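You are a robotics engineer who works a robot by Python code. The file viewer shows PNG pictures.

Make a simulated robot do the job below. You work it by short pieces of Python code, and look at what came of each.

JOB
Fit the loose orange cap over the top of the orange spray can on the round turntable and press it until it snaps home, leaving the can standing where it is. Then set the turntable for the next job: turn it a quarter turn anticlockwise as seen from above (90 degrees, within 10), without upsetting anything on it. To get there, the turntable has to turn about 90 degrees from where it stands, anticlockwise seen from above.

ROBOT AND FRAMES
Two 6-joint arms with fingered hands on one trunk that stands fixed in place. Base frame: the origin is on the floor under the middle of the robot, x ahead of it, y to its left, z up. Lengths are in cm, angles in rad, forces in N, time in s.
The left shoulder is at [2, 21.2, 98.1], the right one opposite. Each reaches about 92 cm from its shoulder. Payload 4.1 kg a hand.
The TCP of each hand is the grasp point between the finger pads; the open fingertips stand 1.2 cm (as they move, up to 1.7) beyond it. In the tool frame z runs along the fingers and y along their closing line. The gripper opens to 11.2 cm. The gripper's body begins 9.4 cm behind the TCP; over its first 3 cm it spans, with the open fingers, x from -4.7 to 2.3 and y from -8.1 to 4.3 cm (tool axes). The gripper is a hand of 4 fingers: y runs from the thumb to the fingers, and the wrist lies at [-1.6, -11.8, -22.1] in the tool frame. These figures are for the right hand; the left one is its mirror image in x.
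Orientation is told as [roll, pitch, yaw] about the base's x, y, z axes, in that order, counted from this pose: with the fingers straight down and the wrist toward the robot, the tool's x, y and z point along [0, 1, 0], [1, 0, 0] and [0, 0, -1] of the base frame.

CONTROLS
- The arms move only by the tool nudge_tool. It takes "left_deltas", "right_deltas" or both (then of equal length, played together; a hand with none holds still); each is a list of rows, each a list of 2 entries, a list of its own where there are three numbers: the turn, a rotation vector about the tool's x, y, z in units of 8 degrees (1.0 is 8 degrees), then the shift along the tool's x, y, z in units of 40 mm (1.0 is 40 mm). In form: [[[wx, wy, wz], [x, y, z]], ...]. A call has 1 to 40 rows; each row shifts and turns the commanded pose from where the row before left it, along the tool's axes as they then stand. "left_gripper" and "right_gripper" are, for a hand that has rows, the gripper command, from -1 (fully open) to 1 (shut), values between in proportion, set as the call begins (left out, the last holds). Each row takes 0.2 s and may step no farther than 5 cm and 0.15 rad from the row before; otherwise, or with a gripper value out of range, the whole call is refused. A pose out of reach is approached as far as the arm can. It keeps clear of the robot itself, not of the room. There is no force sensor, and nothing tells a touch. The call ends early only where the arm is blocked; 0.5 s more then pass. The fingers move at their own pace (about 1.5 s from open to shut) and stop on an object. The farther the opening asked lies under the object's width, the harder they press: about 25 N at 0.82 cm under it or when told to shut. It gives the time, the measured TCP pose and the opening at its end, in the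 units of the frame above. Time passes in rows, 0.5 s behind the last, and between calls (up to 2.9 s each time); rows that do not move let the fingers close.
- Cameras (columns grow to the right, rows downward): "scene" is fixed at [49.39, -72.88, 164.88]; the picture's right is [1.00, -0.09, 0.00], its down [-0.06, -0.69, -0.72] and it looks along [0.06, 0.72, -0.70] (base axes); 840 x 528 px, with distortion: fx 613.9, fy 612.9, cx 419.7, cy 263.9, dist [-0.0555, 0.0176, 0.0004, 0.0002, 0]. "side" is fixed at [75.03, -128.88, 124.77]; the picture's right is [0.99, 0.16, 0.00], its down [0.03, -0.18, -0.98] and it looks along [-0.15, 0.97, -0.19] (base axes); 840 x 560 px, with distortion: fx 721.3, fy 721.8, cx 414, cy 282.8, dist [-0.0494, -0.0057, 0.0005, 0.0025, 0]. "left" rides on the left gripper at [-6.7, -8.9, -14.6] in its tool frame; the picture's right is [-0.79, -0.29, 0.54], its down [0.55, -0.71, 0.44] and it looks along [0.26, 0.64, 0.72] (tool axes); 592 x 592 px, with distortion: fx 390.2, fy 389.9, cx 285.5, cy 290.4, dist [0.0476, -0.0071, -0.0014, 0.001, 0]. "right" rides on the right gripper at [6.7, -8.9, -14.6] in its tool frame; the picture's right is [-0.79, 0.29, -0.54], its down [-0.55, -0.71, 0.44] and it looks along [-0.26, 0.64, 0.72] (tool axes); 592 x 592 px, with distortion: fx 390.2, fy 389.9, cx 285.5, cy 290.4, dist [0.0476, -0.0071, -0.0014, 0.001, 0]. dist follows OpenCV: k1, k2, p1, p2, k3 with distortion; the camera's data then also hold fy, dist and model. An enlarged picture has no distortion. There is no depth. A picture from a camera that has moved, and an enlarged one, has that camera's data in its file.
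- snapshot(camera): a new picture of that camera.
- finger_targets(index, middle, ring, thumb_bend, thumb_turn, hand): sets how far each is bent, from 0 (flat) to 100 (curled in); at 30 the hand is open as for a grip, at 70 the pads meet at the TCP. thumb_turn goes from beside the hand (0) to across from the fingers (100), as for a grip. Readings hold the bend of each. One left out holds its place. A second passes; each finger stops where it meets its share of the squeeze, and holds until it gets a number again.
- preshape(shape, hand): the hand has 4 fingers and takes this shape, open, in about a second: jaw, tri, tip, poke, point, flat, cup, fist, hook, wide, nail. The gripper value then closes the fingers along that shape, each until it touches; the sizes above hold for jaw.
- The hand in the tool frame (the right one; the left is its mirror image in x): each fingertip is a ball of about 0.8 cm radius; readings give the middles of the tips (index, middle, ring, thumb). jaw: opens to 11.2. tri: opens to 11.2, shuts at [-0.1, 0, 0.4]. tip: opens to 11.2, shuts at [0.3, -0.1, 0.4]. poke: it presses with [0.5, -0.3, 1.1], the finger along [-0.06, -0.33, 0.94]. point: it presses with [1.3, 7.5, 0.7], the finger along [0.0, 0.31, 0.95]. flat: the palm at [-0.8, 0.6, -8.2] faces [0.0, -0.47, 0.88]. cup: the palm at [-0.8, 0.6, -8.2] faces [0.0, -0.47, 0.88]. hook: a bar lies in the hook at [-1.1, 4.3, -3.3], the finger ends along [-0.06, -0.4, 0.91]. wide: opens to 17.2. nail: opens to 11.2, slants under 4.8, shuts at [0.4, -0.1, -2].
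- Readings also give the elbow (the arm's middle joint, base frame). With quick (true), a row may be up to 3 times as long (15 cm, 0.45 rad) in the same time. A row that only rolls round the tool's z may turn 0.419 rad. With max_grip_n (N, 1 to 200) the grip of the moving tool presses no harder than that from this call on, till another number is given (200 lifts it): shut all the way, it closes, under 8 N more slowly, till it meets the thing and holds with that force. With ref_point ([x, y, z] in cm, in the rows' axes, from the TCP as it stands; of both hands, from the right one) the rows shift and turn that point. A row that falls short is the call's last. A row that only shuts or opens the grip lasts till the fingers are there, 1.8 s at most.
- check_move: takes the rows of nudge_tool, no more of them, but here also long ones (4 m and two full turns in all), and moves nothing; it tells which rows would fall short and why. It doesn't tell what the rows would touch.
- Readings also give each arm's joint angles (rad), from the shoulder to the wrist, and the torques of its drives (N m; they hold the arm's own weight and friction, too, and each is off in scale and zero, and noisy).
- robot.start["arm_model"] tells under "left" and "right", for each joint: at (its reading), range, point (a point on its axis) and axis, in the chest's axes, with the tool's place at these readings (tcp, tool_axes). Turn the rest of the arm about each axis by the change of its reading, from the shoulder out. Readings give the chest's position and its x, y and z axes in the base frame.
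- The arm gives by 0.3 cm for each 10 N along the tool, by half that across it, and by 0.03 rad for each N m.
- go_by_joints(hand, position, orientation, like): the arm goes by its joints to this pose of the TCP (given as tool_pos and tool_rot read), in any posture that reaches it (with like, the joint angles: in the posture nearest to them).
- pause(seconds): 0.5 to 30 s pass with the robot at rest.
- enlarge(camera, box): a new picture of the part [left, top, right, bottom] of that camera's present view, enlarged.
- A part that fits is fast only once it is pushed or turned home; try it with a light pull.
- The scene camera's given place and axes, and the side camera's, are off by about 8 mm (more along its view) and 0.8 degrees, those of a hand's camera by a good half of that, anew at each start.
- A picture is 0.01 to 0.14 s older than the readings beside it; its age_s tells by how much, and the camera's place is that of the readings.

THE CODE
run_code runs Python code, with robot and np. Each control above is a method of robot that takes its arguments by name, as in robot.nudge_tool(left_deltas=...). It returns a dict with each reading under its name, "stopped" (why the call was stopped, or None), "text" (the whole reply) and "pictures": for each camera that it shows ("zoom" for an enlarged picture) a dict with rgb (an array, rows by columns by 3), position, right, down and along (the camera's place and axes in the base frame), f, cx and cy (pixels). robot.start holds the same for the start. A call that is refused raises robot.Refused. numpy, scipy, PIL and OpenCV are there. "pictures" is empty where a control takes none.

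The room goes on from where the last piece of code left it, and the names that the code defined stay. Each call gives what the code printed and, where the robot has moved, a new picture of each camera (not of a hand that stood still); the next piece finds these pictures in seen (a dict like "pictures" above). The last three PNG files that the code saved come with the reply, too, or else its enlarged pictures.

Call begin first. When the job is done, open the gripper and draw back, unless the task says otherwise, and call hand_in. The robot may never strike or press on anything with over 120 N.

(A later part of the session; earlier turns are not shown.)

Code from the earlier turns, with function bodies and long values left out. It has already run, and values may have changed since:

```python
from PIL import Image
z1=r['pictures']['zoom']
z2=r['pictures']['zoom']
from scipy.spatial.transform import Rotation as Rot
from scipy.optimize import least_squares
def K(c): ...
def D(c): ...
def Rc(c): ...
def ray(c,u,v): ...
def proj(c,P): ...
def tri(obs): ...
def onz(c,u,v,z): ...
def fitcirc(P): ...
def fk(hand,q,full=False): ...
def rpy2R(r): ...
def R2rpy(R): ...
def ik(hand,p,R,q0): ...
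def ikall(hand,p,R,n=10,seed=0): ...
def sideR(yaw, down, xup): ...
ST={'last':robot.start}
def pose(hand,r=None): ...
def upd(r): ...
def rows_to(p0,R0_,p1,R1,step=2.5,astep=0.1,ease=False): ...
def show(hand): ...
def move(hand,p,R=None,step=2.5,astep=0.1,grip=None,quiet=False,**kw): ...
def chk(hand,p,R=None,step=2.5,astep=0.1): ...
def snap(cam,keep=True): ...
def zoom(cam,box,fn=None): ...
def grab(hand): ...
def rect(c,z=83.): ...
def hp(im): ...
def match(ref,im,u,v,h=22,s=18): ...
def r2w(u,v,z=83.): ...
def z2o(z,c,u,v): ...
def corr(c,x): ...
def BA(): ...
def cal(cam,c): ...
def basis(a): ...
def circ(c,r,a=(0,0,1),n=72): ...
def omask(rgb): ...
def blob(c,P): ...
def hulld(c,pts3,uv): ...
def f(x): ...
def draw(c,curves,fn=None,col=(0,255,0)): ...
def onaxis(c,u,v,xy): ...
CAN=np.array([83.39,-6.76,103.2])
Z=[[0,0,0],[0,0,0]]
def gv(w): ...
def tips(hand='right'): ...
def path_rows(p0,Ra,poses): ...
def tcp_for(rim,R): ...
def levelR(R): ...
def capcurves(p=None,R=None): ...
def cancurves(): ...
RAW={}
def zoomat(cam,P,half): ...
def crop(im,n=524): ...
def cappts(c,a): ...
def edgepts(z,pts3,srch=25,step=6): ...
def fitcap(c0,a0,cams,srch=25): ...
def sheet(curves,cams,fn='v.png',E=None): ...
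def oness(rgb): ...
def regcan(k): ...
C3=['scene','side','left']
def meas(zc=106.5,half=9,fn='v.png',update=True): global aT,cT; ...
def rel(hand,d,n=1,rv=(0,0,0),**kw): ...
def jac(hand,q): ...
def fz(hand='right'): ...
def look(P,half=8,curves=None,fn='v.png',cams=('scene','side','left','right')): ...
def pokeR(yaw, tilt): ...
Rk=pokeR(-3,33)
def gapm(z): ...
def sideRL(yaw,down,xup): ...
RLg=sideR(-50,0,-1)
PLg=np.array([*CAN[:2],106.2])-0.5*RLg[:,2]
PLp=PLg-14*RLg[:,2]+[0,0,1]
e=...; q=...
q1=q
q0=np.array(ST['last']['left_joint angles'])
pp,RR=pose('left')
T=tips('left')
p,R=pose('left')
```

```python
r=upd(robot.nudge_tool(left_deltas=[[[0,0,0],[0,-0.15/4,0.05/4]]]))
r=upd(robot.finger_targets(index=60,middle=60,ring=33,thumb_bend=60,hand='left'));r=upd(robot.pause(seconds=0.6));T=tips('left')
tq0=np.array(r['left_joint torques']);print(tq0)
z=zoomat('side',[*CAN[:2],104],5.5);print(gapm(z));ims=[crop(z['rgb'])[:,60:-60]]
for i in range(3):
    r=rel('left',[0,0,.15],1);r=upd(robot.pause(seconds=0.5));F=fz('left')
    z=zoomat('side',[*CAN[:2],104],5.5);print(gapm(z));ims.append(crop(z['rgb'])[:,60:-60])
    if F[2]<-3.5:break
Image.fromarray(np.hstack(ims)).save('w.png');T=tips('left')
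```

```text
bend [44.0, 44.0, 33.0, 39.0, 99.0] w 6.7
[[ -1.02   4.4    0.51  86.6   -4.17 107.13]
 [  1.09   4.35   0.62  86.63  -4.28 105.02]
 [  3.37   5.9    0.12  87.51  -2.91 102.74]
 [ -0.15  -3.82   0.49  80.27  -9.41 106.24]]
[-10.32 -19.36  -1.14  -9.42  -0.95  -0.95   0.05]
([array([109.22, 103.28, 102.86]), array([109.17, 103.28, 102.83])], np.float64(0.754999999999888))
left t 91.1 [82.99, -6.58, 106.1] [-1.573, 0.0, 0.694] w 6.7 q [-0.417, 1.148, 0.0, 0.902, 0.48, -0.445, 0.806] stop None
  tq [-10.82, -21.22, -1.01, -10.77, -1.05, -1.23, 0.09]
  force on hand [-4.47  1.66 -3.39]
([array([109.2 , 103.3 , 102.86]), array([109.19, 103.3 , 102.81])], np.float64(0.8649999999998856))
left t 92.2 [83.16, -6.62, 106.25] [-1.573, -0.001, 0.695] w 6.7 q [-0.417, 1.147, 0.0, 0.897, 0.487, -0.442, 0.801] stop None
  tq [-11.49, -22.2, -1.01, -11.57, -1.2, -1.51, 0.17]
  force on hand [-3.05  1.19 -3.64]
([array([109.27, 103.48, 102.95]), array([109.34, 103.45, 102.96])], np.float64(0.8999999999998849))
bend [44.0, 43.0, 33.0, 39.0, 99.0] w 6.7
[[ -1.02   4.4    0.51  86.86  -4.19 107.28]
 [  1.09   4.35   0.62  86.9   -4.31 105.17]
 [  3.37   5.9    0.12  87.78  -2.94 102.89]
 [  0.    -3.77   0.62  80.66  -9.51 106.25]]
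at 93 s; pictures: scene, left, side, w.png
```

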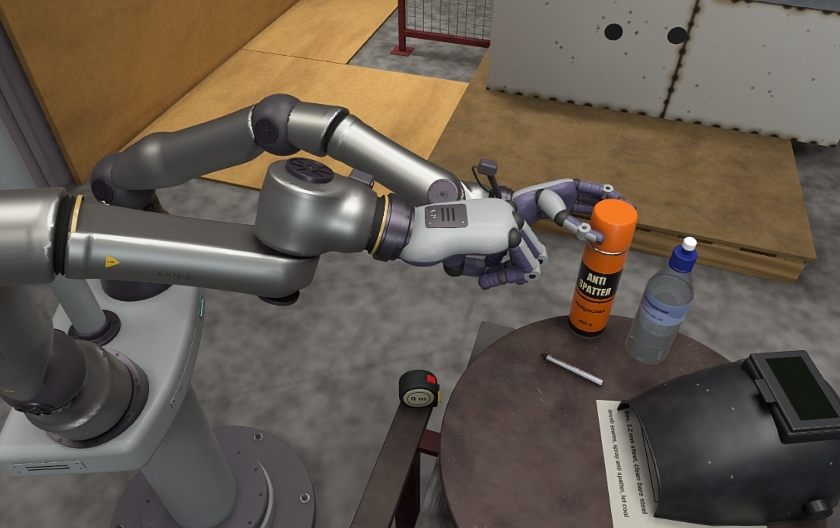

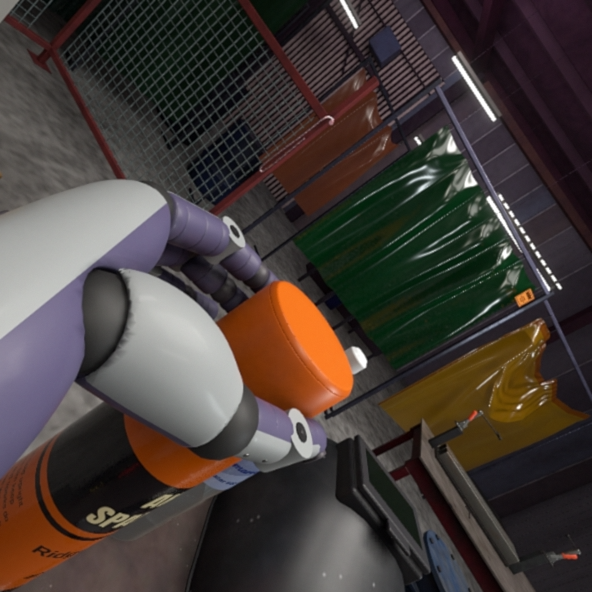

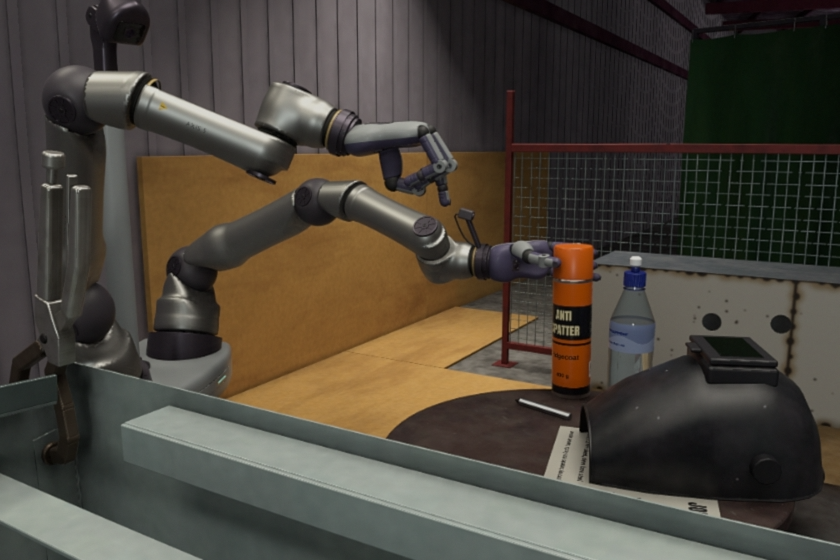

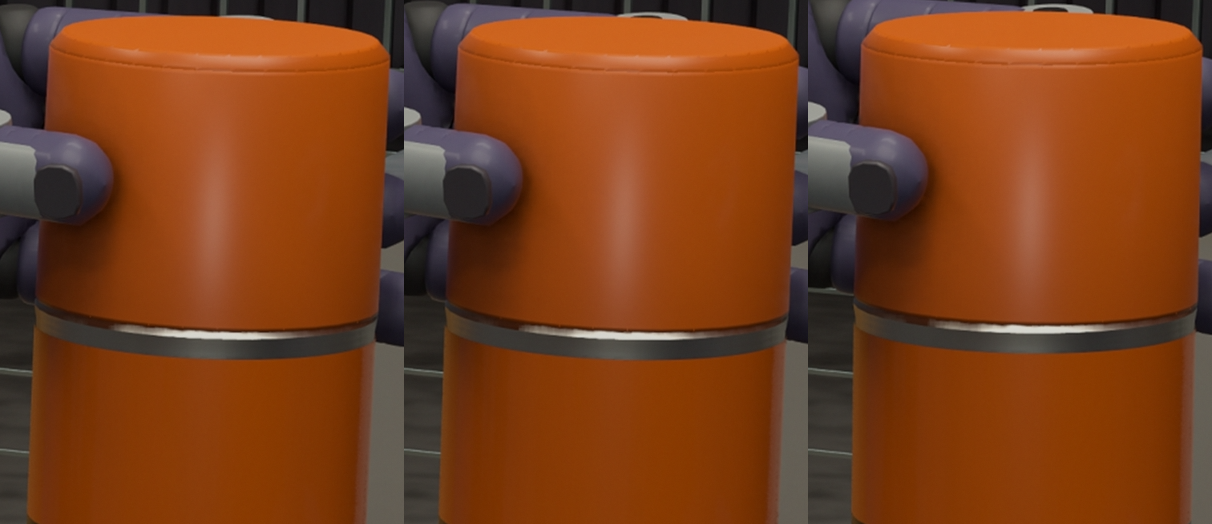

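```python
def canpts(c,a): return np.r_[cappts(c,a),circ(c+23.6*a,3.28,a)]
def fitcan(cams,c0,a0=np.array([0,0,-1.]),src=None):
    src=src or RAW;x=np.r_[c0,a0[:2]/-a0[2]]
    def ax(x): a=np.r_[x[3:5],-1.];return a/np.linalg.norm(a)
    for sr,fs in[(22,3),(10,1.5),(6,1)]:
        E=[edgepts(src[k],canpts(x[:3],ax(x)),sr,3) for k in cams]
        E=[e[np.linalg.norm(e-proj(src[k],x[:3]+23.6*ax(x))[0],axis=1)>1.25*3.28*src[k]['f']/((CAN-src[k]['position'])@src[k]['along'])] for k,e in zip(cams,E)]
        def f(x): return np.concatenate([hulld(src[k],canpts(x[:3],ax(x)),e) for k,e in zip(cams,E) if len(e)])
        s=least_squares(f,x,loss='cauchy',f_scale=fs,x_scale=[.1,.1,.1,.005,.005],jac=lambda x:np.array([(f(x+d)-f(x-d))/2e-3 for d in np.eye(5)*1e-3]).T);x=s.x
    c,a=x[:3],ax(x);print('n',[len(e) for e in E],'top',c,'tilt',np.degrees(a[:2]),'foot',c+25.53*a);return c,a,E
def canlook(fn='v.png'):
    for k in('scene','side'):RAW[k]=zoomat(k,[*CAN[:2],96],15)
    c,a,E=fitcan(['scene','side'],np.r_[CAN[:2]+.1,108.6])
    f1=[crop(draw(zoomat(k,[*CAN[:2],84.5],6),[circ([*CAN[:2],83.05],3.28)])) for k in('scene','side')]
    Image.fromarray(np.hstack(f1)).save(fn);return c,a
c,a=canlook()
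Image.fromarray(np.hstack([draw(cal('scene',z1),[circ([*CAN[:2],83.05],3.28)])[200:330,320:450],draw(cal('side',z2),[circ([*CAN[:2],83.05],3.28)])[310:440,385:515]])).resize((1040,520)).save('w.png')
```

```text
n [119, 165] top [ 83.62  -6.68 108.72] tilt [ 0.44 -0.5 ] foot [83.82 -6.9  83.2 ]
at 93 s; pictures: v.png, w.png
```

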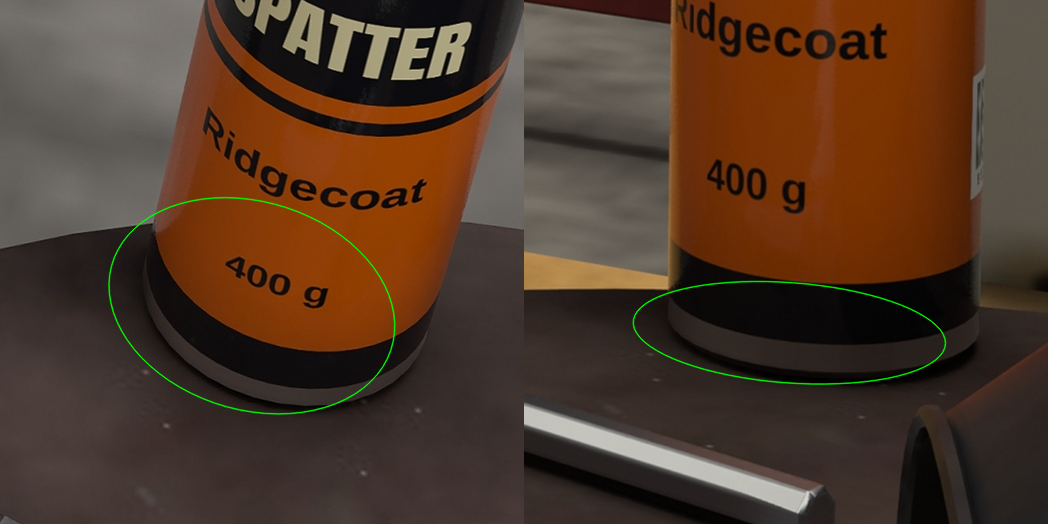

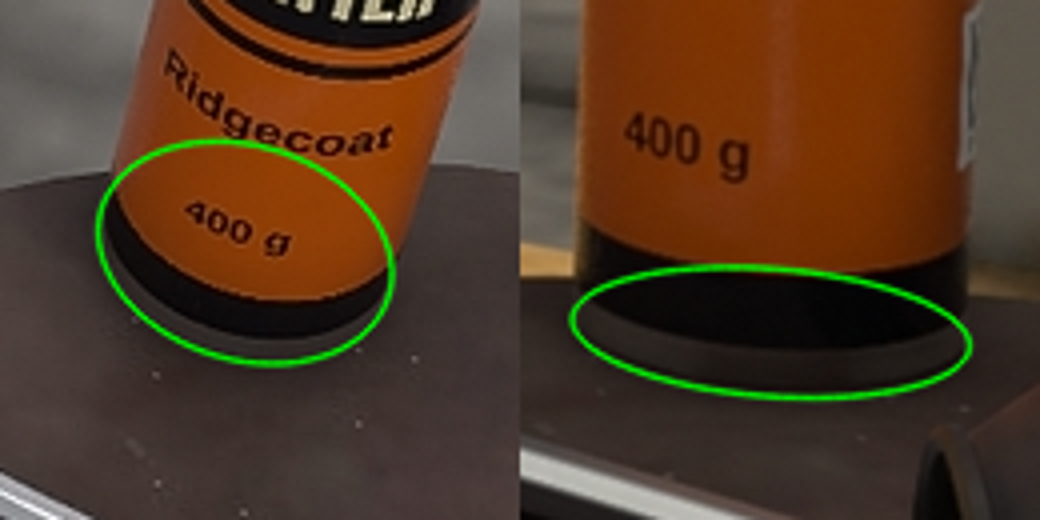

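```python
r=rel('left',[-0.27,-0.08,0.08],4,rv=(0,1.0,0));r=upd(robot.pause(seconds=0.7));fz('left')
c,a=canlook()
```

```text
left t 94.1 [82.7, -6.69, 106.49] [-1.558, 0.013, 0.698] w 6.7 q [-0.421, 1.131, 0.0, 0.906, 0.536, -0.424, 0.756] stop None
  tq [-11.5, -21.95, -0.97, -11.23, -1.11, -1.37, 0.15]
  force on hand [-3.34  1.28 -3.39]
n [120, 158] top [ 83.34  -6.79 108.78] tilt [-0.57 -0.48] foot [83.09 -7.01 83.25]
at 95 s; pictures: scene, left, side, v.png
```

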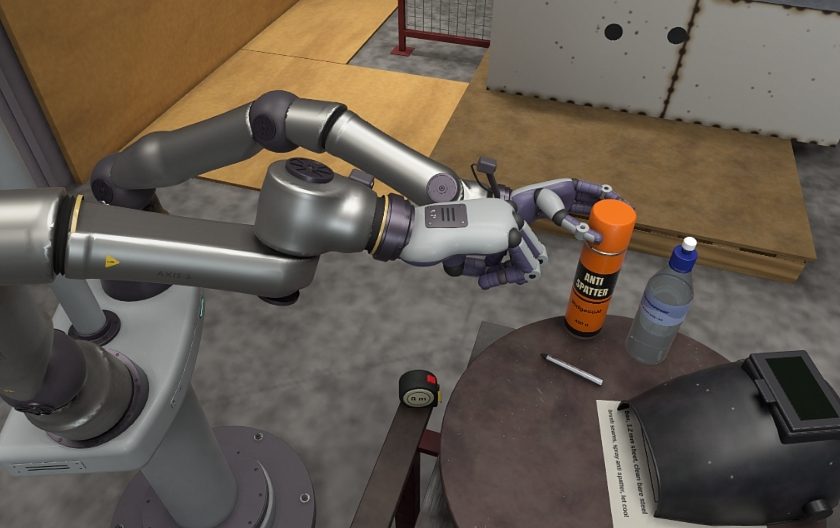

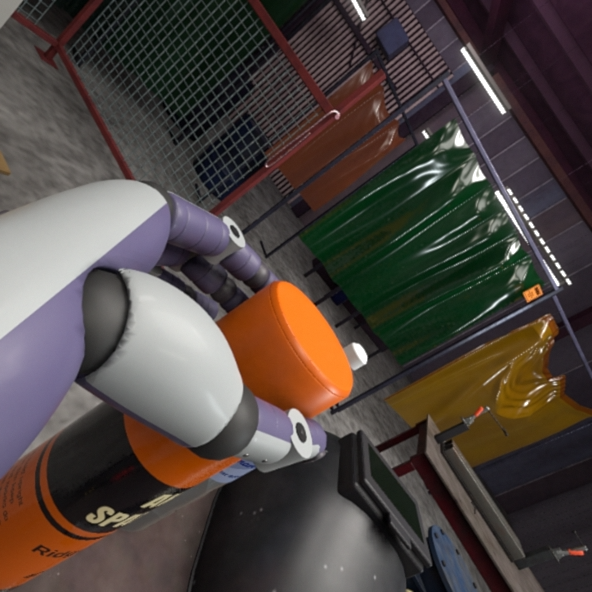

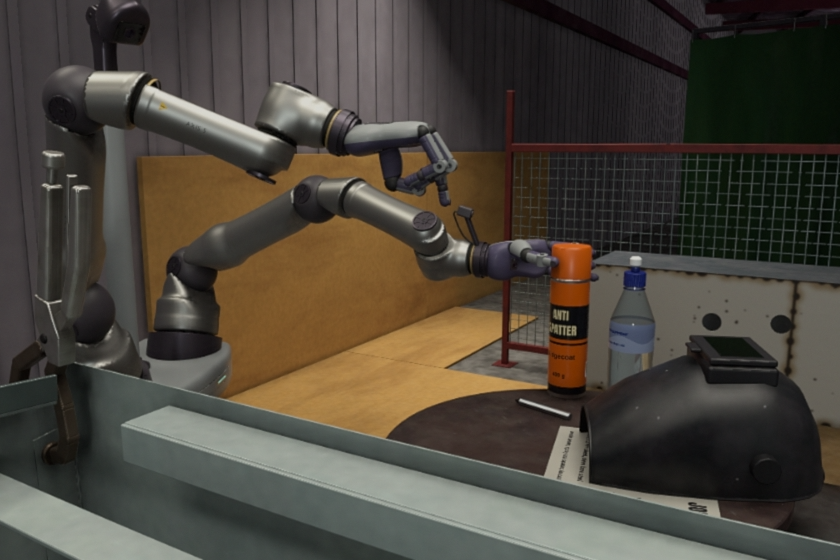

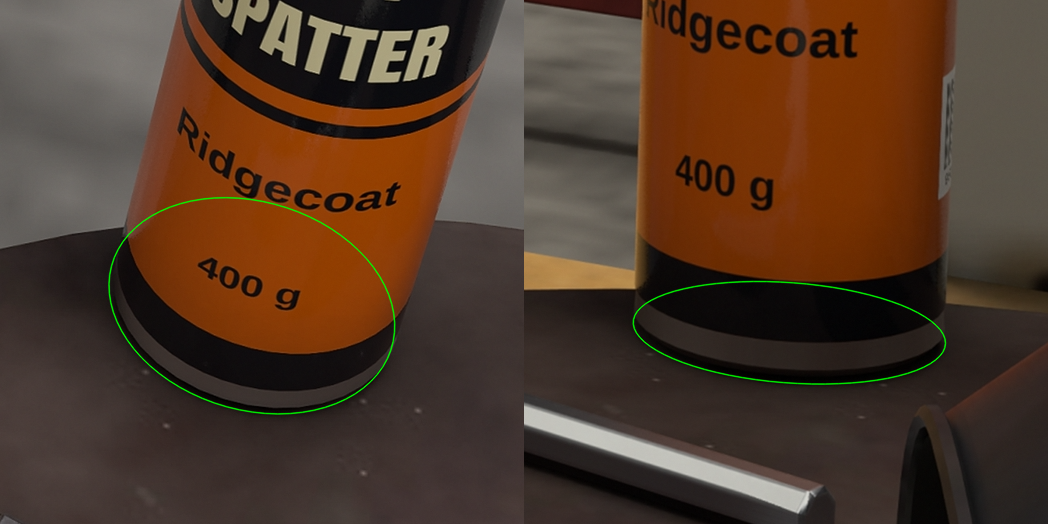

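```python
for i in range(4):
    r=rel('left',[0,0,-.17],1);r=upd(robot.pause(seconds=0.5));F=fz('left')
    if F[2]>-0.5:break
r=upd(robot.finger_targets(index=36,middle=36,ring=33,thumb_bend=34,hand='left'))
r=upd(robot.finger_targets(index=30,middle=30,ring=30,thumb_bend=30,hand='left'));T=tips('left');print(np.linalg.norm(T[:,:2]-CAN[:2],axis=1))
c,a=canlook()
```

```text
left t 95.7 [82.65, -6.78, 106.25] [-1.558, 0.013, 0.698] w 6.7 q [-0.421, 1.133, 0.0, 0.908, 0.532, -0.424, 0.759] stop None
  tq [-11.42, -21.65, -0.95, -11.53, -1.25, -1.55, 0.24]
  force on hand [-2.23  1.08 -3.49]
left t 96.6 [82.91, -6.58, 106.19] [-1.561, 0.016, 0.698] w 6.7 q [-0.419, 1.133, 0.0, 0.911, 0.524, -0.428, 0.77] stop None
  tq [-10.79, -20.52, -0.92, -10.44, -1.11, -1.35, 0.16]
  force on hand [-3.15  1.17 -1.22]
left t 97.5 [82.72, -6.65, 106.1] [-1.561, 0.011, 0.696] w 6.69 q [-0.419, 1.134, 0.0, 0.911, 0.517, -0.431, 0.773] stop None
  tq [-10.05, -19.01, -0.71, -9.37, -0.93, -0.9, 0.12]
  force on hand [ 2.55 -1.03  1.71]
bend [31.0, 30.0, 30.0, 30.0, 99.0] w 11.03
[[ -1.22   6.15   0.38  87.65  -2.93 107.19]
 [  1.11   6.42   0.37  87.81  -2.74 104.86]
 [  3.36   6.47   0.04  87.6   -2.45 102.61]
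 [  0.31  -6.35   0.21  77.93 -10.82 105.81]]
[5.73 5.97 6.02 6.8 ]
n [132, 180] top [ 83.51  -6.92 108.68] tilt [-0.68  0.14] foot [83.21 -6.86 83.15]
at 100 s; pictures: scene, left, side, v.png
```

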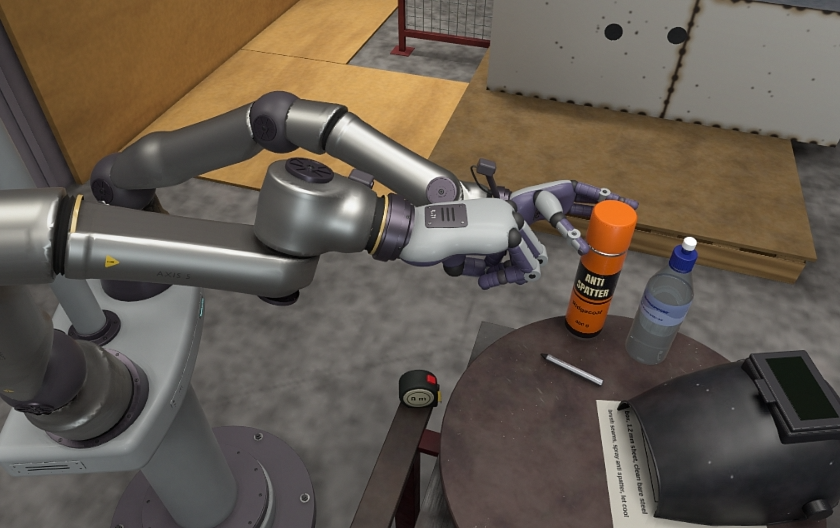

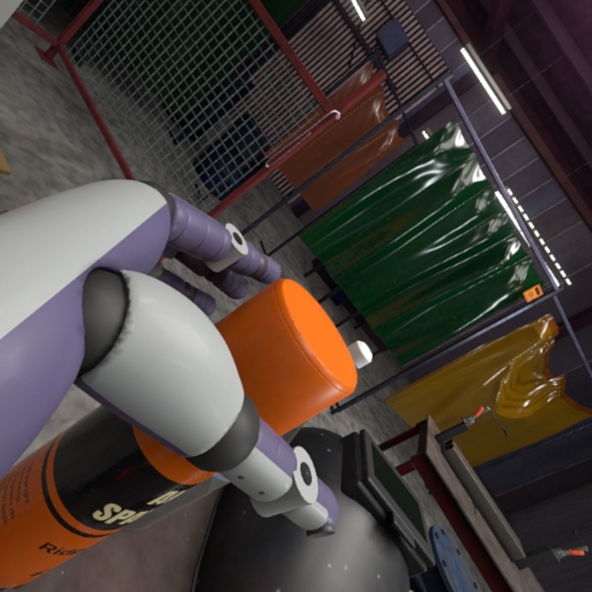

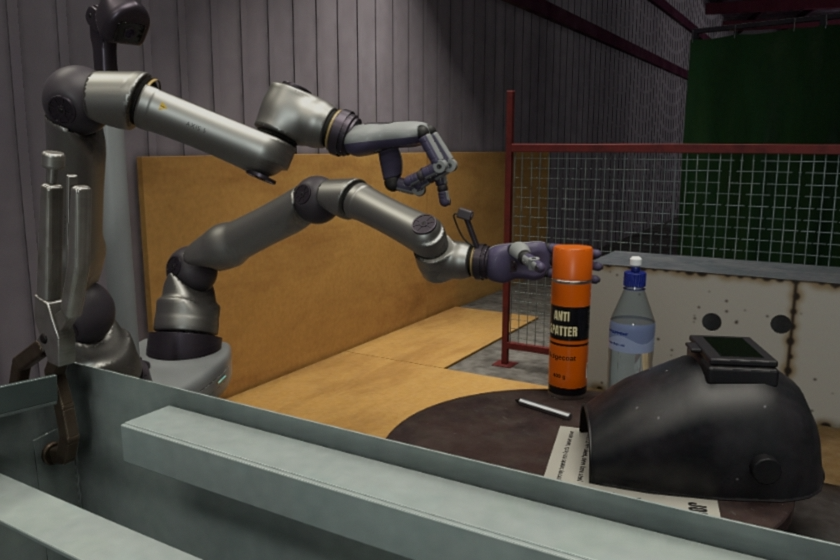

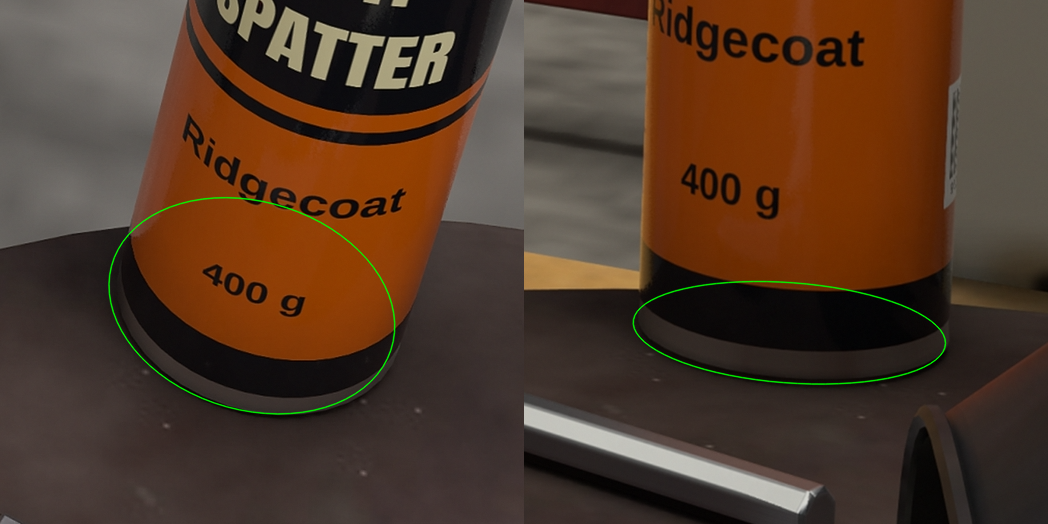

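```python
p,R=pose('left');move('left',p-6*R[:,2],R,step=1);move('left',p-16*R[:,2]+[0,2,3],R,step=2)
move('left',[62,18,114],sideR(-50,10,-1),step=2.5)
CT=np.array([83.52,-31.38])
def polar(r,deg,z=83.03): return np.array([CT[0]+r*np.cos(np.radians(deg)),CT[1]+r*np.sin(np.radians(deg)),z])
def rotC(P,deg): return np.r_[CT+Rot.from_euler('z',deg,degrees=True).as_matrix()[:2,:2]@(np.array(P)[:2]-CT),P[2]]
def segd(P,A,B):
    t=np.clip((P-A)@(B-A)/((B-A)@(B-A)),0,1);return np.linalg.norm(A+t*(B-A)-P)
TB=np.array([0.61,0.1,0.42])
for y0,y1,tilt in[(0,-15,22),(-10,-10,22),(-15,-30,22),(10,0,22),(0,-15,12)]:
    print(y0,y1,tilt);q=np.array([0,0.6,0,1.7,-1.5,0.4,1.3])
    for a in np.linspace(0,90,7):
        R=pokeR(y0+(y1-y0)*a/90,tilt);P=polar(24.5,165+a,83.85)-R@TB
        q,e=ik('right',P,R,q);_,_,J=fk('right',q,True);ch=[J[3],J[4],J[5],J[6],P];cam=P+R@[6.7,-8.9,-14.6]
        cn=[rotC([*CAN[:2],z],a) for z in np.arange(84,109,2)]
        print('  ',a,P,q,round(e,2),'arm-can',round(min(segd(c_,ch[i],ch[i+1]) for c_ in cn for i in range(4)),1),'cam-can',round(min(np.linalg.norm(c_-cam) for c_ in cn),1))
```

```text
left t 102.1 [78.88, -1.89, 106.21] [-1.557, 0.012, 0.697] w 11.28 q [-0.386, 0.965, 0.0, 1.299, 0.307, -0.62, 0.997] stop None
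  err [0.06 0.09 0.08] [0. 0. 0.]
left t 103.8 [72.41, 7.61, 109.12] [-1.559, 0.013, 0.696] w 11.28 q [-0.286, 0.681, 0.0, 1.724, 0.115, -0.744, 1.155] stop None
  err [ 0.01 -0.08 -0.15] [-0.12 -0.03 -0.06]
left t 105.5 [62.07, 17.85, 114.03] [-1.4, -0.001, 0.698] w 11.28 q [-0.183, 0.257, 0.0, 2.039, 0.045, -0.524, 1.082] stop None
  err [ 0.07 -0.15  0.03] [-0.13 -0.18 -0.01]
0 -15 22
   0.0 [ 59.6  -25.65  84.2 ] [ 0.17  0.59  0.    2.15 -2.86  0.65  2.52] 3.03 arm-can 30.4 cam-can 39.4
   15.0 [ 58.74 -31.98  84.2 ] [ 0.28  0.55  0.    2.12 -2.86  0.57  2.48] 3.91 arm-can 30.4 cam-can 36.0
   30.0 [ 59.55 -38.31  84.2 ] [ 0.37  0.55  0.    2.01 -2.86  0.45  2.44] 4.46 arm-can 30.5 cam-can 31.9
   45.0 [ 61.97 -44.2   84.2 ] [ 0.45  0.59  0.    1.81 -2.86  0.31  2.41] 4.49 arm-can 30.0 cam-can 27.4
   60.0 [ 65.84 -49.26  84.2 ] [ 0.51  0.69  0.    1.56 -2.86  0.16  2.41] 3.95 arm-can 27.7 cam-can 22.8
   75.0 [ 70.89 -53.14  84.2 ] [ 0.53  0.84  0.    1.23 -2.86  0.    2.42] 2.83 arm-can 24.0 cam-can 18.5
   90.0 [ 76.78 -55.57  84.2 ] [ 0.53  1.03  0.    0.93 -2.25 -0.09  1.84] 0.63 arm-can 20.3 cam-can 15.4
-10 -10 22
   0.0 [ 59.5 -25.6  84.2] [ 0.17  0.62  0.    2.21 -2.86  0.82  2.64] 0.76 arm-can 30.4 cam-can 37.6
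   15.0 [ 58.67 -31.94  84.2 ] [ 0.27  0.56  0.    2.18 -2.86  0.71  2.58] 2.28 arm-can 30.5 cam-can 34.3
   30.0 [ 59.5  -38.28  84.2 ] [ 0.37  0.55  0.    2.05 -2.86  0.55  2.51] 3.42 arm-can 30.4 cam-can 30.7
   45.0 [ 61.95 -44.19  84.2 ] [ 0.45  0.59  0.    1.84 -2.86  0.36  2.45] 4.0 arm-can 29.9 cam-can 26.8
   60.0 [ 65.84 -49.26  84.2 ] [ 0.51  0.69  0.    1.56 -2.86  0.16  2.41] 3.95 arm-can 27.7 cam-can 22.8
   75.0 [ 70.92 -53.15  84.2 ] [ 0.4   0.82  0.    1.32 -0.33 -0.12 -0.08] 0.0 arm-can 26.5 cam-can 19.1
   90.0 [ 76.83 -55.6   84.2 ] [ 0.49  1.01  0.    1.01 -1.55 -0.12  1.11] 0.0 arm-can 20.9 cam-can 16.1
-15 -30 22
   0.0 [ 59.46 -25.56  84.2 ] [ 0.16  0.63  0.    2.24 -2.81  0.89  2.67] 0.0 arm-can 30.4 cam-can 36.5
   15.0 [ 58.6  -31.89  84.2 ] [ 0.28  0.58  0.    2.22 -2.86  0.83  2.66] 0.53 arm-can 30.5 cam-can 32.5
   30.0 [ 59.41 -38.21  84.2 ] [ 0.37  0.57  0.    2.12 -2.86  0.72  2.63] 1.18 arm-can 30.4 cam-can 28.1
   45.0 [ 61.84 -44.1   84.2 ] [ 0.45  0.6   0.    1.94 -2.86  0.59  2.6 ] 1.3 arm-can 29.6 cam-can 23.5
   60.0 [ 65.71 -49.15  84.2 ] [ 0.5   0.68  0.    1.71 -2.86  0.45  2.58] 0.83 arm-can 26.4 cam-can 19.1
   75.0 [ 70.77 -53.02  84.2 ] [ 0.52  0.81  0.    1.42 -2.81  0.31  2.53] 0.0 arm-can 21.6 cam-can 15.7
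   90.0 [ 76.66 -55.45  84.2 ] [ 0.46  0.99  0.    1.1  -2.27  0.25  2.03] 0.0 arm-can 15.6 cam-can 14.6
10 0 22
   0.0 [ 59.71 -25.68  84.2 ] [ 0.05  0.59  0.    2.1  -0.   -0.55 -0.41] 0.0 arm-can 30.3 cam-can 41.1
   15.0 [ 58.86 -32.02  84.2 ] [ 0.19  0.55  0.    2.11 -0.2  -0.54 -0.3 ] 0.0 arm-can 30.4 cam-can 38.2
   30.0 [ 59.68 -38.36  84.2 ] [ 0.32  0.55  0.    2.03 -0.42 -0.49 -0.16] 0.0 arm-can 30.5 cam-can 34.7
   45.0 [ 62.11 -44.26  84.2 ] [ 0.42  0.6   0.    1.88 -0.65 -0.43  0.04] 0.0 arm-can 30.4 cam-can 30.7
   60.0 [ 65.98 -49.33  84.2 ] [ 0.49  0.7   0.    1.65 -0.93 -0.37  0.32] 0.0 arm-can 30.4 cam-can 26.3
   75.0 [ 71.04 -53.21  84.2 ] [ 0.54  0.84  0.    1.34 -1.36 -0.32  0.76] 0.0 arm-can 29.5 cam-can 21.9
   90.0 [ 76.93 -55.66  84.2 ] [ 0.6   1.14  0.    0.63 -2.31 -0.48  1.77] 0.0 arm-can 24.4 cam-can 18.0
0 -15 12
   0.0 [ 59.67 -25.65  84.24] [ 0.21  0.57  0.    2.06 -2.86  0.39  2.48] 0.89 arm-can 30.3 cam-can 37.5
   15.0 [ 58.81 -31.98  84.24] [ 0.31  0.54  0.    2.02 -2.86  0.33  2.44] 1.66 arm-can 30.4 cam-can 34.3
   30.0 [ 59.62 -38.31  84.24] [ 0.41  0.54  0.    1.91 -2.86  0.22  2.4 ] 2.08 arm-can 30.4 cam-can 30.5
   45.0 [ 62.04 -44.21  84.24] [ 0.48  0.6   0.    1.71 -2.86  0.09  2.38] 2.02 arm-can 30.4 cam-can 26.5
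   60.0 [ 65.91 -49.27  84.24] [ 0.53  0.71  0.    1.46 -2.71 -0.05  2.23] 1.39 arm-can 29.7 cam-can 22.5
   75.0 [ 70.96 -53.15  84.24] [ 0.44  0.83  0.    1.32 -1.39  0.03  0.99] 0.18 arm-can 25.9 cam-can 19.0
   90.0 [ 76.84 -55.59  84.24] [ 0.35  1.23  0.    0.29 -0.23  0.64 -0.13] 0.52 arm-can 15.8 cam-can 16.8
at 106 s; pictures: scene, left, side
```

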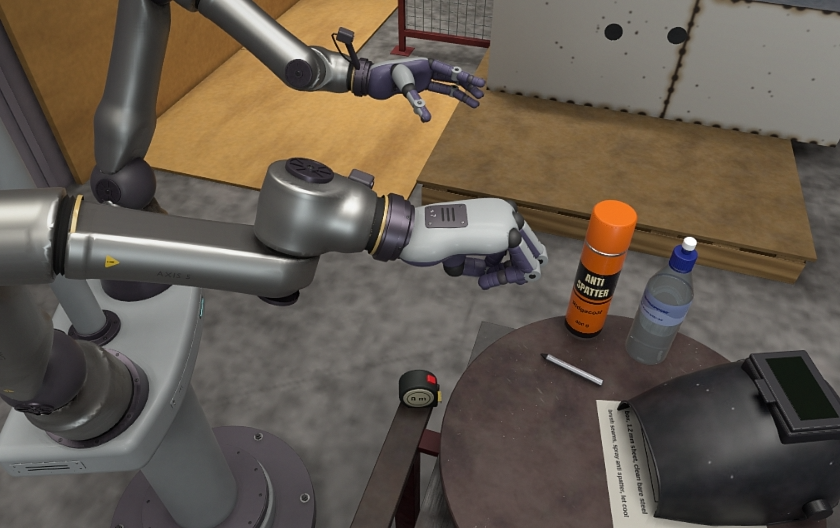

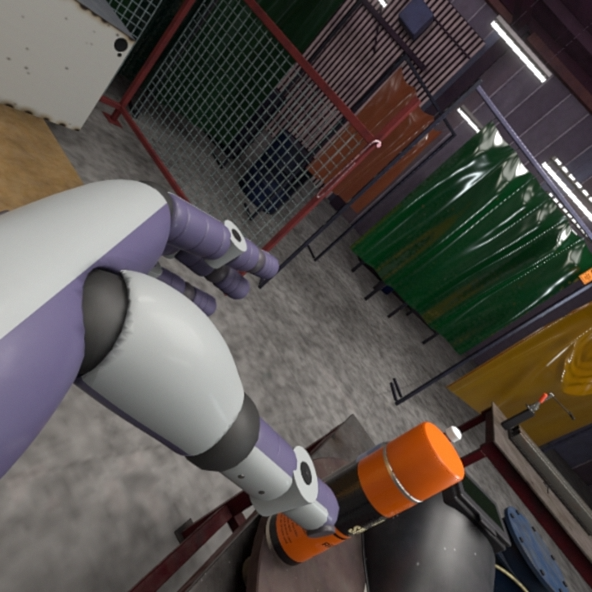

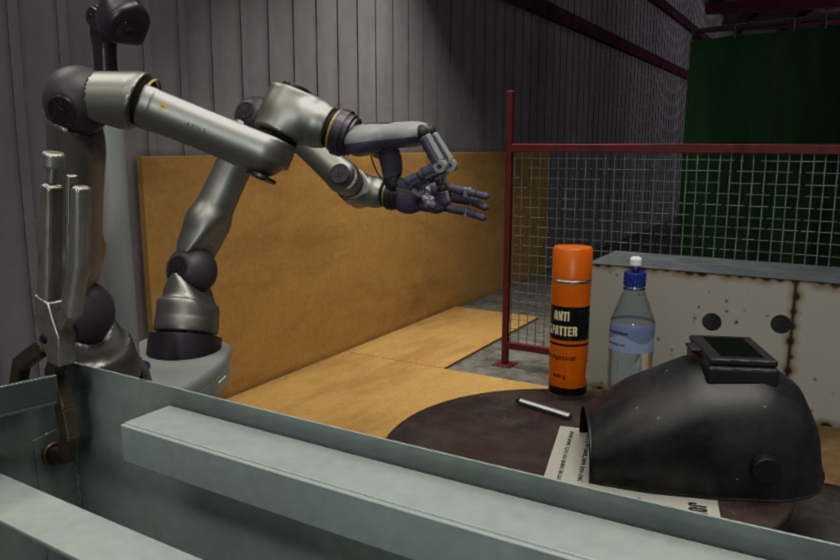

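```python
A0=158;RD=24.5
def RT(a): return pokeR(8,27)
q=np.array([0.05,0.59,0,2.1,0,-0.55,-0.41])
for a in np.linspace(0,95,8):
    R=RT(a);P=polar(RD,A0+a,83.85)-R@TB
    q,e=ik('right',P,R,q);_,_,J=fk('right',q,True);ch=[J[3],J[4],J[5],J[6],P];cam=P+R@[6.7,-8.9,-14.6]
    cn=[rotC([*CAN[:2],z],a) for z in np.arange(84,109,2)]
    print('  ',round(a),P,q,round(e,2),'arm-can',round(min(segd(c_,ch[i],ch[i+1]) for c_ in cn for i in range(4)),1),'cam-can',round(min(np.linalg.norm(c_-cam) for c_ in cn),1),cam)
Pa=np.array([60,-24,99.]);q1,e=ik('right',Pa,RT(0),[0.05,0.3,0,2.1,0,-0.4,-0.41]);print(q1,e)
q0=np.array(ST['last']['right_joint angles'])
for s_ in np.linspace(0,1,7):
    p,R,J=fk('right',q0+(q1-q0)*s_,True);print(round(s_,2),p,'cam',p+R@[6.7,-8.9,-14.6],'wrist',J[5])
RLo=rpy2R([0,-0.05,-0.35]);PLo=np.array([52,14,112.])
print(ikall('left',PLo,RLo,6))
```

```text
0 [ 60.61 -22.85  84.18] [-0.02  0.64  0.    2.13  0.07 -0.73 -0.42] 0.0 arm-can 27.9 cam-can 39.8 [ 45.26 -18.24  93.15]
   14 [ 59.09 -28.43  84.18] [ 0.12  0.58  0.    2.18 -0.11 -0.73 -0.34] 0.0 arm-can 28.0 cam-can 37.6 [ 43.74 -23.82  93.15]
   27 [ 58.93 -34.22  84.18] [ 0.27  0.56  0.    2.15 -0.33 -0.68 -0.24] 0.0 arm-can 28.0 cam-can 35.0 [ 43.58 -29.61  93.15]
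   41 [ 60.12 -39.88  84.18] [ 0.4   0.57  0.    2.05 -0.56 -0.63 -0.09] 0.0 arm-can 28.0 cam-can 31.9 [ 44.77 -35.28  93.15]
   54 [ 62.62 -45.11  84.18] [ 0.49  0.63  0.    1.88 -0.81 -0.57  0.11] 0.0 arm-can 28.0 cam-can 28.5 [ 47.27 -40.5   93.15]
   68 [ 66.26 -49.6   84.18] [ 0.55  0.72  0.    1.64 -1.08 -0.52  0.37] 0.0 arm-can 28.0 cam-can 24.8 [ 50.92 -45.    93.15]
   81 [ 70.87 -53.12  84.18] [ 0.59  0.87  0.    1.32 -1.43 -0.5   0.74] 0.0 arm-can 27.4 cam-can 21.0 [ 55.52 -48.51  93.15]
   95 [ 76.16 -55.45  84.18] [ 0.63  1.14  0.    0.7  -2.03 -0.59  1.41] 0.0 arm-can 24.7 cam-can 17.3 [ 60.82 -50.84  93.15]
[-0.1   0.32  0.    1.92  0.56 -0.23 -0.88] 4.174144800434059e-14
0.0 [ 64.02 -28.02 117.7 ] cam [ 49.01 -20.44 125.09] wrist [ 41.94 -28.41 129.73]
0.17 [ 63.36 -27.5  113.96] cam [ 48.68 -21.49 123.21] wrist [ 42.99 -30.15 128.46]
0.33 [ 62.75 -26.4  110.75] cam [ 48.   -22.27 120.88] wrist [ 43.53 -31.64 126.09]
0.5 [ 62.33 -25.25 107.99] cam [ 47.2  -22.58 118.05] wrist [ 43.41 -32.42 122.92]
0.67 [ 62.   -24.44 105.34] cam [ 46.41 -22.22 114.79] wrist [ 42.65 -32.2  119.41]
0.83 [ 61.4  -24.1  102.43] cam [ 45.62 -21.13 111.34] wrist [ 41.38 -30.85 116.06]
1.0 [ 60. -24.  99.] cam [ 44.65 -19.39 107.97] wrist [ 39.85 -28.49 113.36]
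[array([-0.47,  0.21,  0.  ,  1.68, -0.5 ,  0.74,  0.29])]
at 106 s; pictures: none, as the robot has not moved
```

```python
RLo=rpy2R([0,0.0,-0.5]);PLo=np.array([48,12,117.])
ql,e=ik('left',PLo,RLo,[-0.47,0.21,0,1.68,-0.5,0.74,0.29]);print(ql,e)
r=upd(robot.go_by_joints(hand='left',position=list(map(float,PLo)),orientation=list(map(float,R2rpy(RLo))),like=list(map(float,ql))));show('left')
REFT={k:cal(k,snap(k,False)) for k in('scene','left','side')}
REFT['leftz']=cal('left',zoom('left',[250,0,592,342],'a.png'))
r=upd(robot.go_by_joints(hand='right',position=list(map(float,Pa)),orientation=list(map(float,R2rpy(RT(0)))),like=list(map(float,q1))));show('right')
P0=polar(RD,A0,83.85)-RT(0)@TB
r=chk('right',P0+[0,0,1.5],RT(0),step=1.5)
if 'every row is in reach' in r['text']: move('right',P0+[0,0,1.5],RT(0),step=1.5)
T=tips()
```

```text
[-0.56  0.19  0.    1.51 -0.35  0.99  0.09] 3.8522290881353724e-14
left t 108.0 [48.06, 11.99, 117.01] [0.001, 0.001, -0.505] w 11.28 q [-0.562, 0.195, 0.0, 1.504, -0.347, 0.99, 0.082] stop None
right t 111.9 [60.24, -23.93, 98.93] [0.003, -0.474, 0.141] w 0.0 q [-0.099, 0.325, 0.0, 1.93, 0.503, -0.239, -0.819] stop None
every row is in reach
right fingertips at the last pose, as now bent (base frame): [[60.3, -22.4, 85.4], [57.5, -24.5, 88.1], [56.8, -26.2, 88.8], [58.0, -22.6, 89.6]]
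right t 114.1 [60.26, -22.97, 85.68] [0.0, -0.472, 0.138] w 0.0 q [-0.028, 0.602, 0.0, 2.133, 0.091, -0.695, -0.431] stop None
  err [-0.35 -0.12  0.  ] [ 0.01 -0.04 -0.09]
bend [72.0, 91.0, 94.0, 100.0, 100.0] w 0.0
[[  0.65  -0.06   0.3   60.25 -22.31  85.39]
 [ -1.1   -1.62  -3.49  57.41 -24.48  88.05]
 [ -2.76  -2.06  -4.46  56.81 -26.24  88.72]
 [  0.7   -0.33  -4.39  57.9  -22.59  89.44]]
at 114 s; pictures: scene, right, left, side, a.png
```

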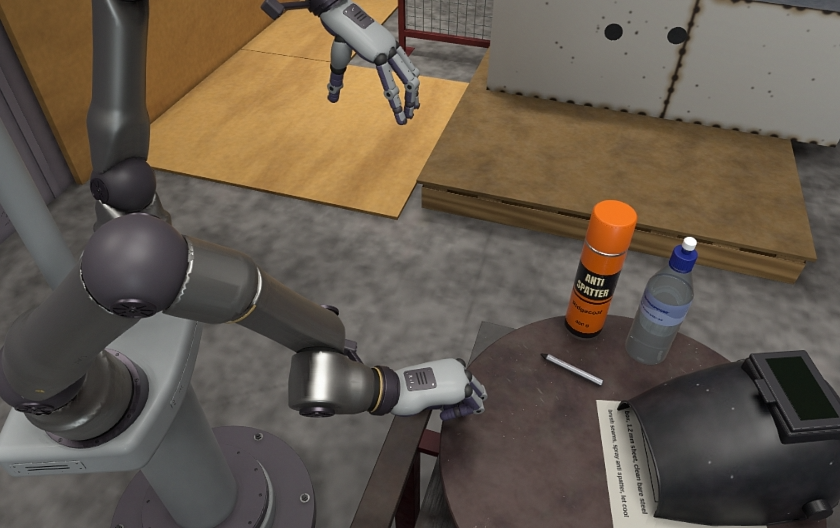

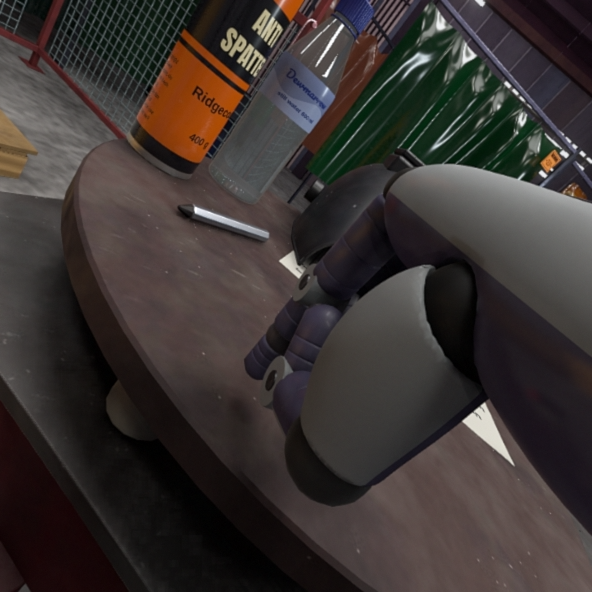

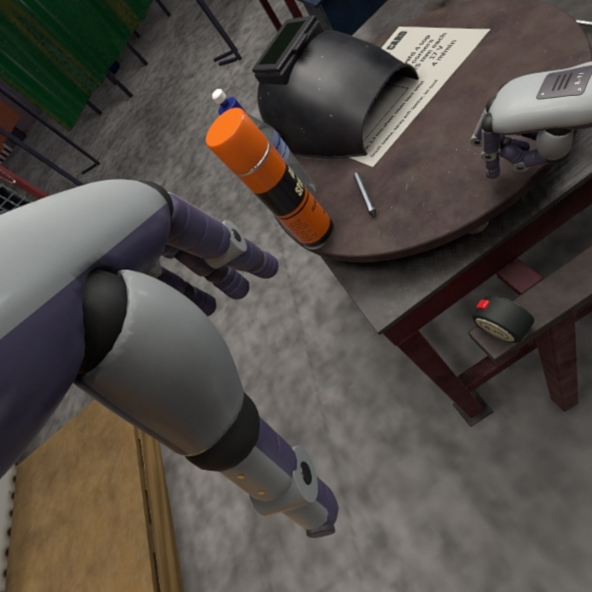

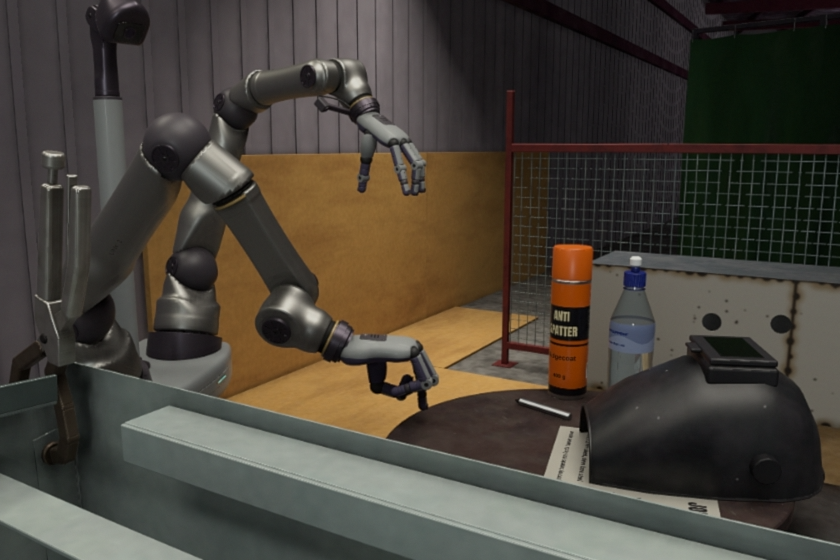

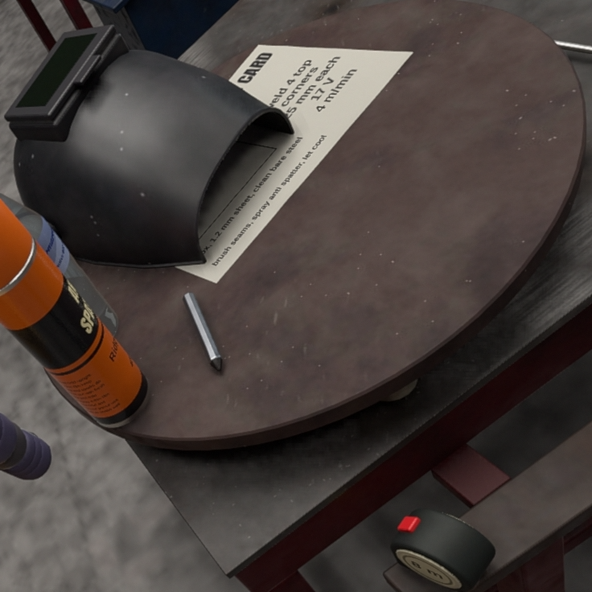

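```python
zoom('right',[60,330,230,500],'a.png')
r=rel('right',[0.2,0,-1.0],3);tq0=np.array(r['right_joint torques'])
for i in range(8):
    r=rel('right',[0,0,-.25],1);F=fz()
    if F[2]>7:break
T=tips();tip=T[0];ANG=np.degrees(np.arctan2(tip[1]-CT[1],tip[0]-CT[0]))%360;RD=np.linalg.norm(tip[:2]-CT);print(ANG,RD)
def drag(deg,n):
    global ANG
    p,R=pose('right');s_=np.linspace(0,1,n+1)[1:];s_=0.5*s_+0.25*(1-np.cos(np.pi*s_))
    poses=[(p+polar(RD,ANG+deg*t)-polar(RD,ANG),R) for t in s_]
    r=upd(robot.nudge_tool(right_deltas=path_rows(p,R,poses)));ANG+=deg;show('right');print('  tq',r['right_joint torques'],'tip',r['right_fingertips'][0]);fz()
    p,R=pose('right');t=p+R@r['right_fingertips'][0];print('  tip angle',np.degrees(np.arctan2(t[1]-CT[1],t[0]-CT[0]))%360,'cmd',ANG,'r',np.linalg.norm(t[:2]-CT),'z',t[2])
    return r
r=drag(8,10)
```

```text
right t 115.0 [60.51, -23.0, 84.78] [-0.002, -0.472, 0.14] w 0.0 q [-0.017, 0.63, 0.0, 2.129, 0.075, -0.717, -0.422] stop None
  tq [-5.49, -16.31, -0.17, -3.21, -0.44, -1.02, 0.03]
right t 115.5 [60.56, -22.98, 84.56] [-0.001, -0.474, 0.138] w 0.0 q [-0.016, 0.635, 0.0, 2.129, 0.072, -0.724, -0.421] stop None
  tq [-5.52, -15.74, -0.22, -3.15, -0.47, -1.06, -0.02]
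  force on hand [-0.87 -0.09  0.72]
right t 116.1 [60.65, -22.89, 84.14] [-0.001, -0.474, 0.138] w 0.0 q [-0.014, 0.642, 0.0, 2.131, 0.068, -0.731, -0.419] stop None
  tq [-5.65, -15.59, -0.26, -3.2, -0.43, -1.04, -0.04]
  force on hand [-1.14 -0.02  1.06]
right t 116.6 [60.49, -23.07, 84.0] [-0.001, -0.474, 0.138] w 0.0 q [-0.012, 0.648, 0.0, 2.131, 0.065, -0.737, -0.417] stop None
  tq [-5.79, -15.99, -0.19, -2.75, -0.39, -0.95, -0.03]
  force on hand [ 0.91 -0.08 -0.14]
right t 117.1 [60.5, -23.07, 83.96] [-0.001, -0.475, 0.137] w 0.0 q [-0.01, 0.649, 0.0, 2.133, 0.063, -0.742, -0.415] stop None
  tq [-5.1, -13.84, -0.29, -2.4, -0.29, -0.62, -0.08]
  force on hand [-1.73 -0.11  3.96]
right t 117.5 [60.54, -23.06, 83.95] [0.001, -0.478, 0.138] w 0.0 q [-0.01, 0.651, 0.0, 2.135, 0.058, -0.75, -0.412] stop None
  tq [-3.72, -10.48, -0.32, -1.41, 0.0, 0.19, -0.22]
  force on hand [-4.63  0.12 10.75]
bend [72.0, 91.0, 94.0, 100.0, 100.0] w 0.0
[[  0.65  -0.06   0.3   60.53 -22.4   83.66]
 [ -1.1   -1.62  -3.49  57.68 -24.57  86.3 ]
 [ -2.76  -2.06  -4.46  57.08 -26.33  86.96]
 [  0.7   -0.33  -4.39  58.15 -22.69  87.7 ]]
158.66986550794874 24.676147111828698
right t 120.0 [59.61, -26.26, 84.1] [0.0, -0.476, 0.136] w 0.0 q [0.068, 0.613, 0.0, 2.168, -0.04, -0.744, -0.375] stop None
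  tq [-3.12, -11.54, -0.27, -0.52, 0.16, 0.22, -0.3] tip [0.54, -0.6, 0.05]
  force on hand [-0.23  1.27  7.97]
  tip angle 167.15089627818742 cmd 166.66986550794874 r 25.117863899946894 z 83.78062174641981
at 120 s; pictures: scene, right, side, a.png
```

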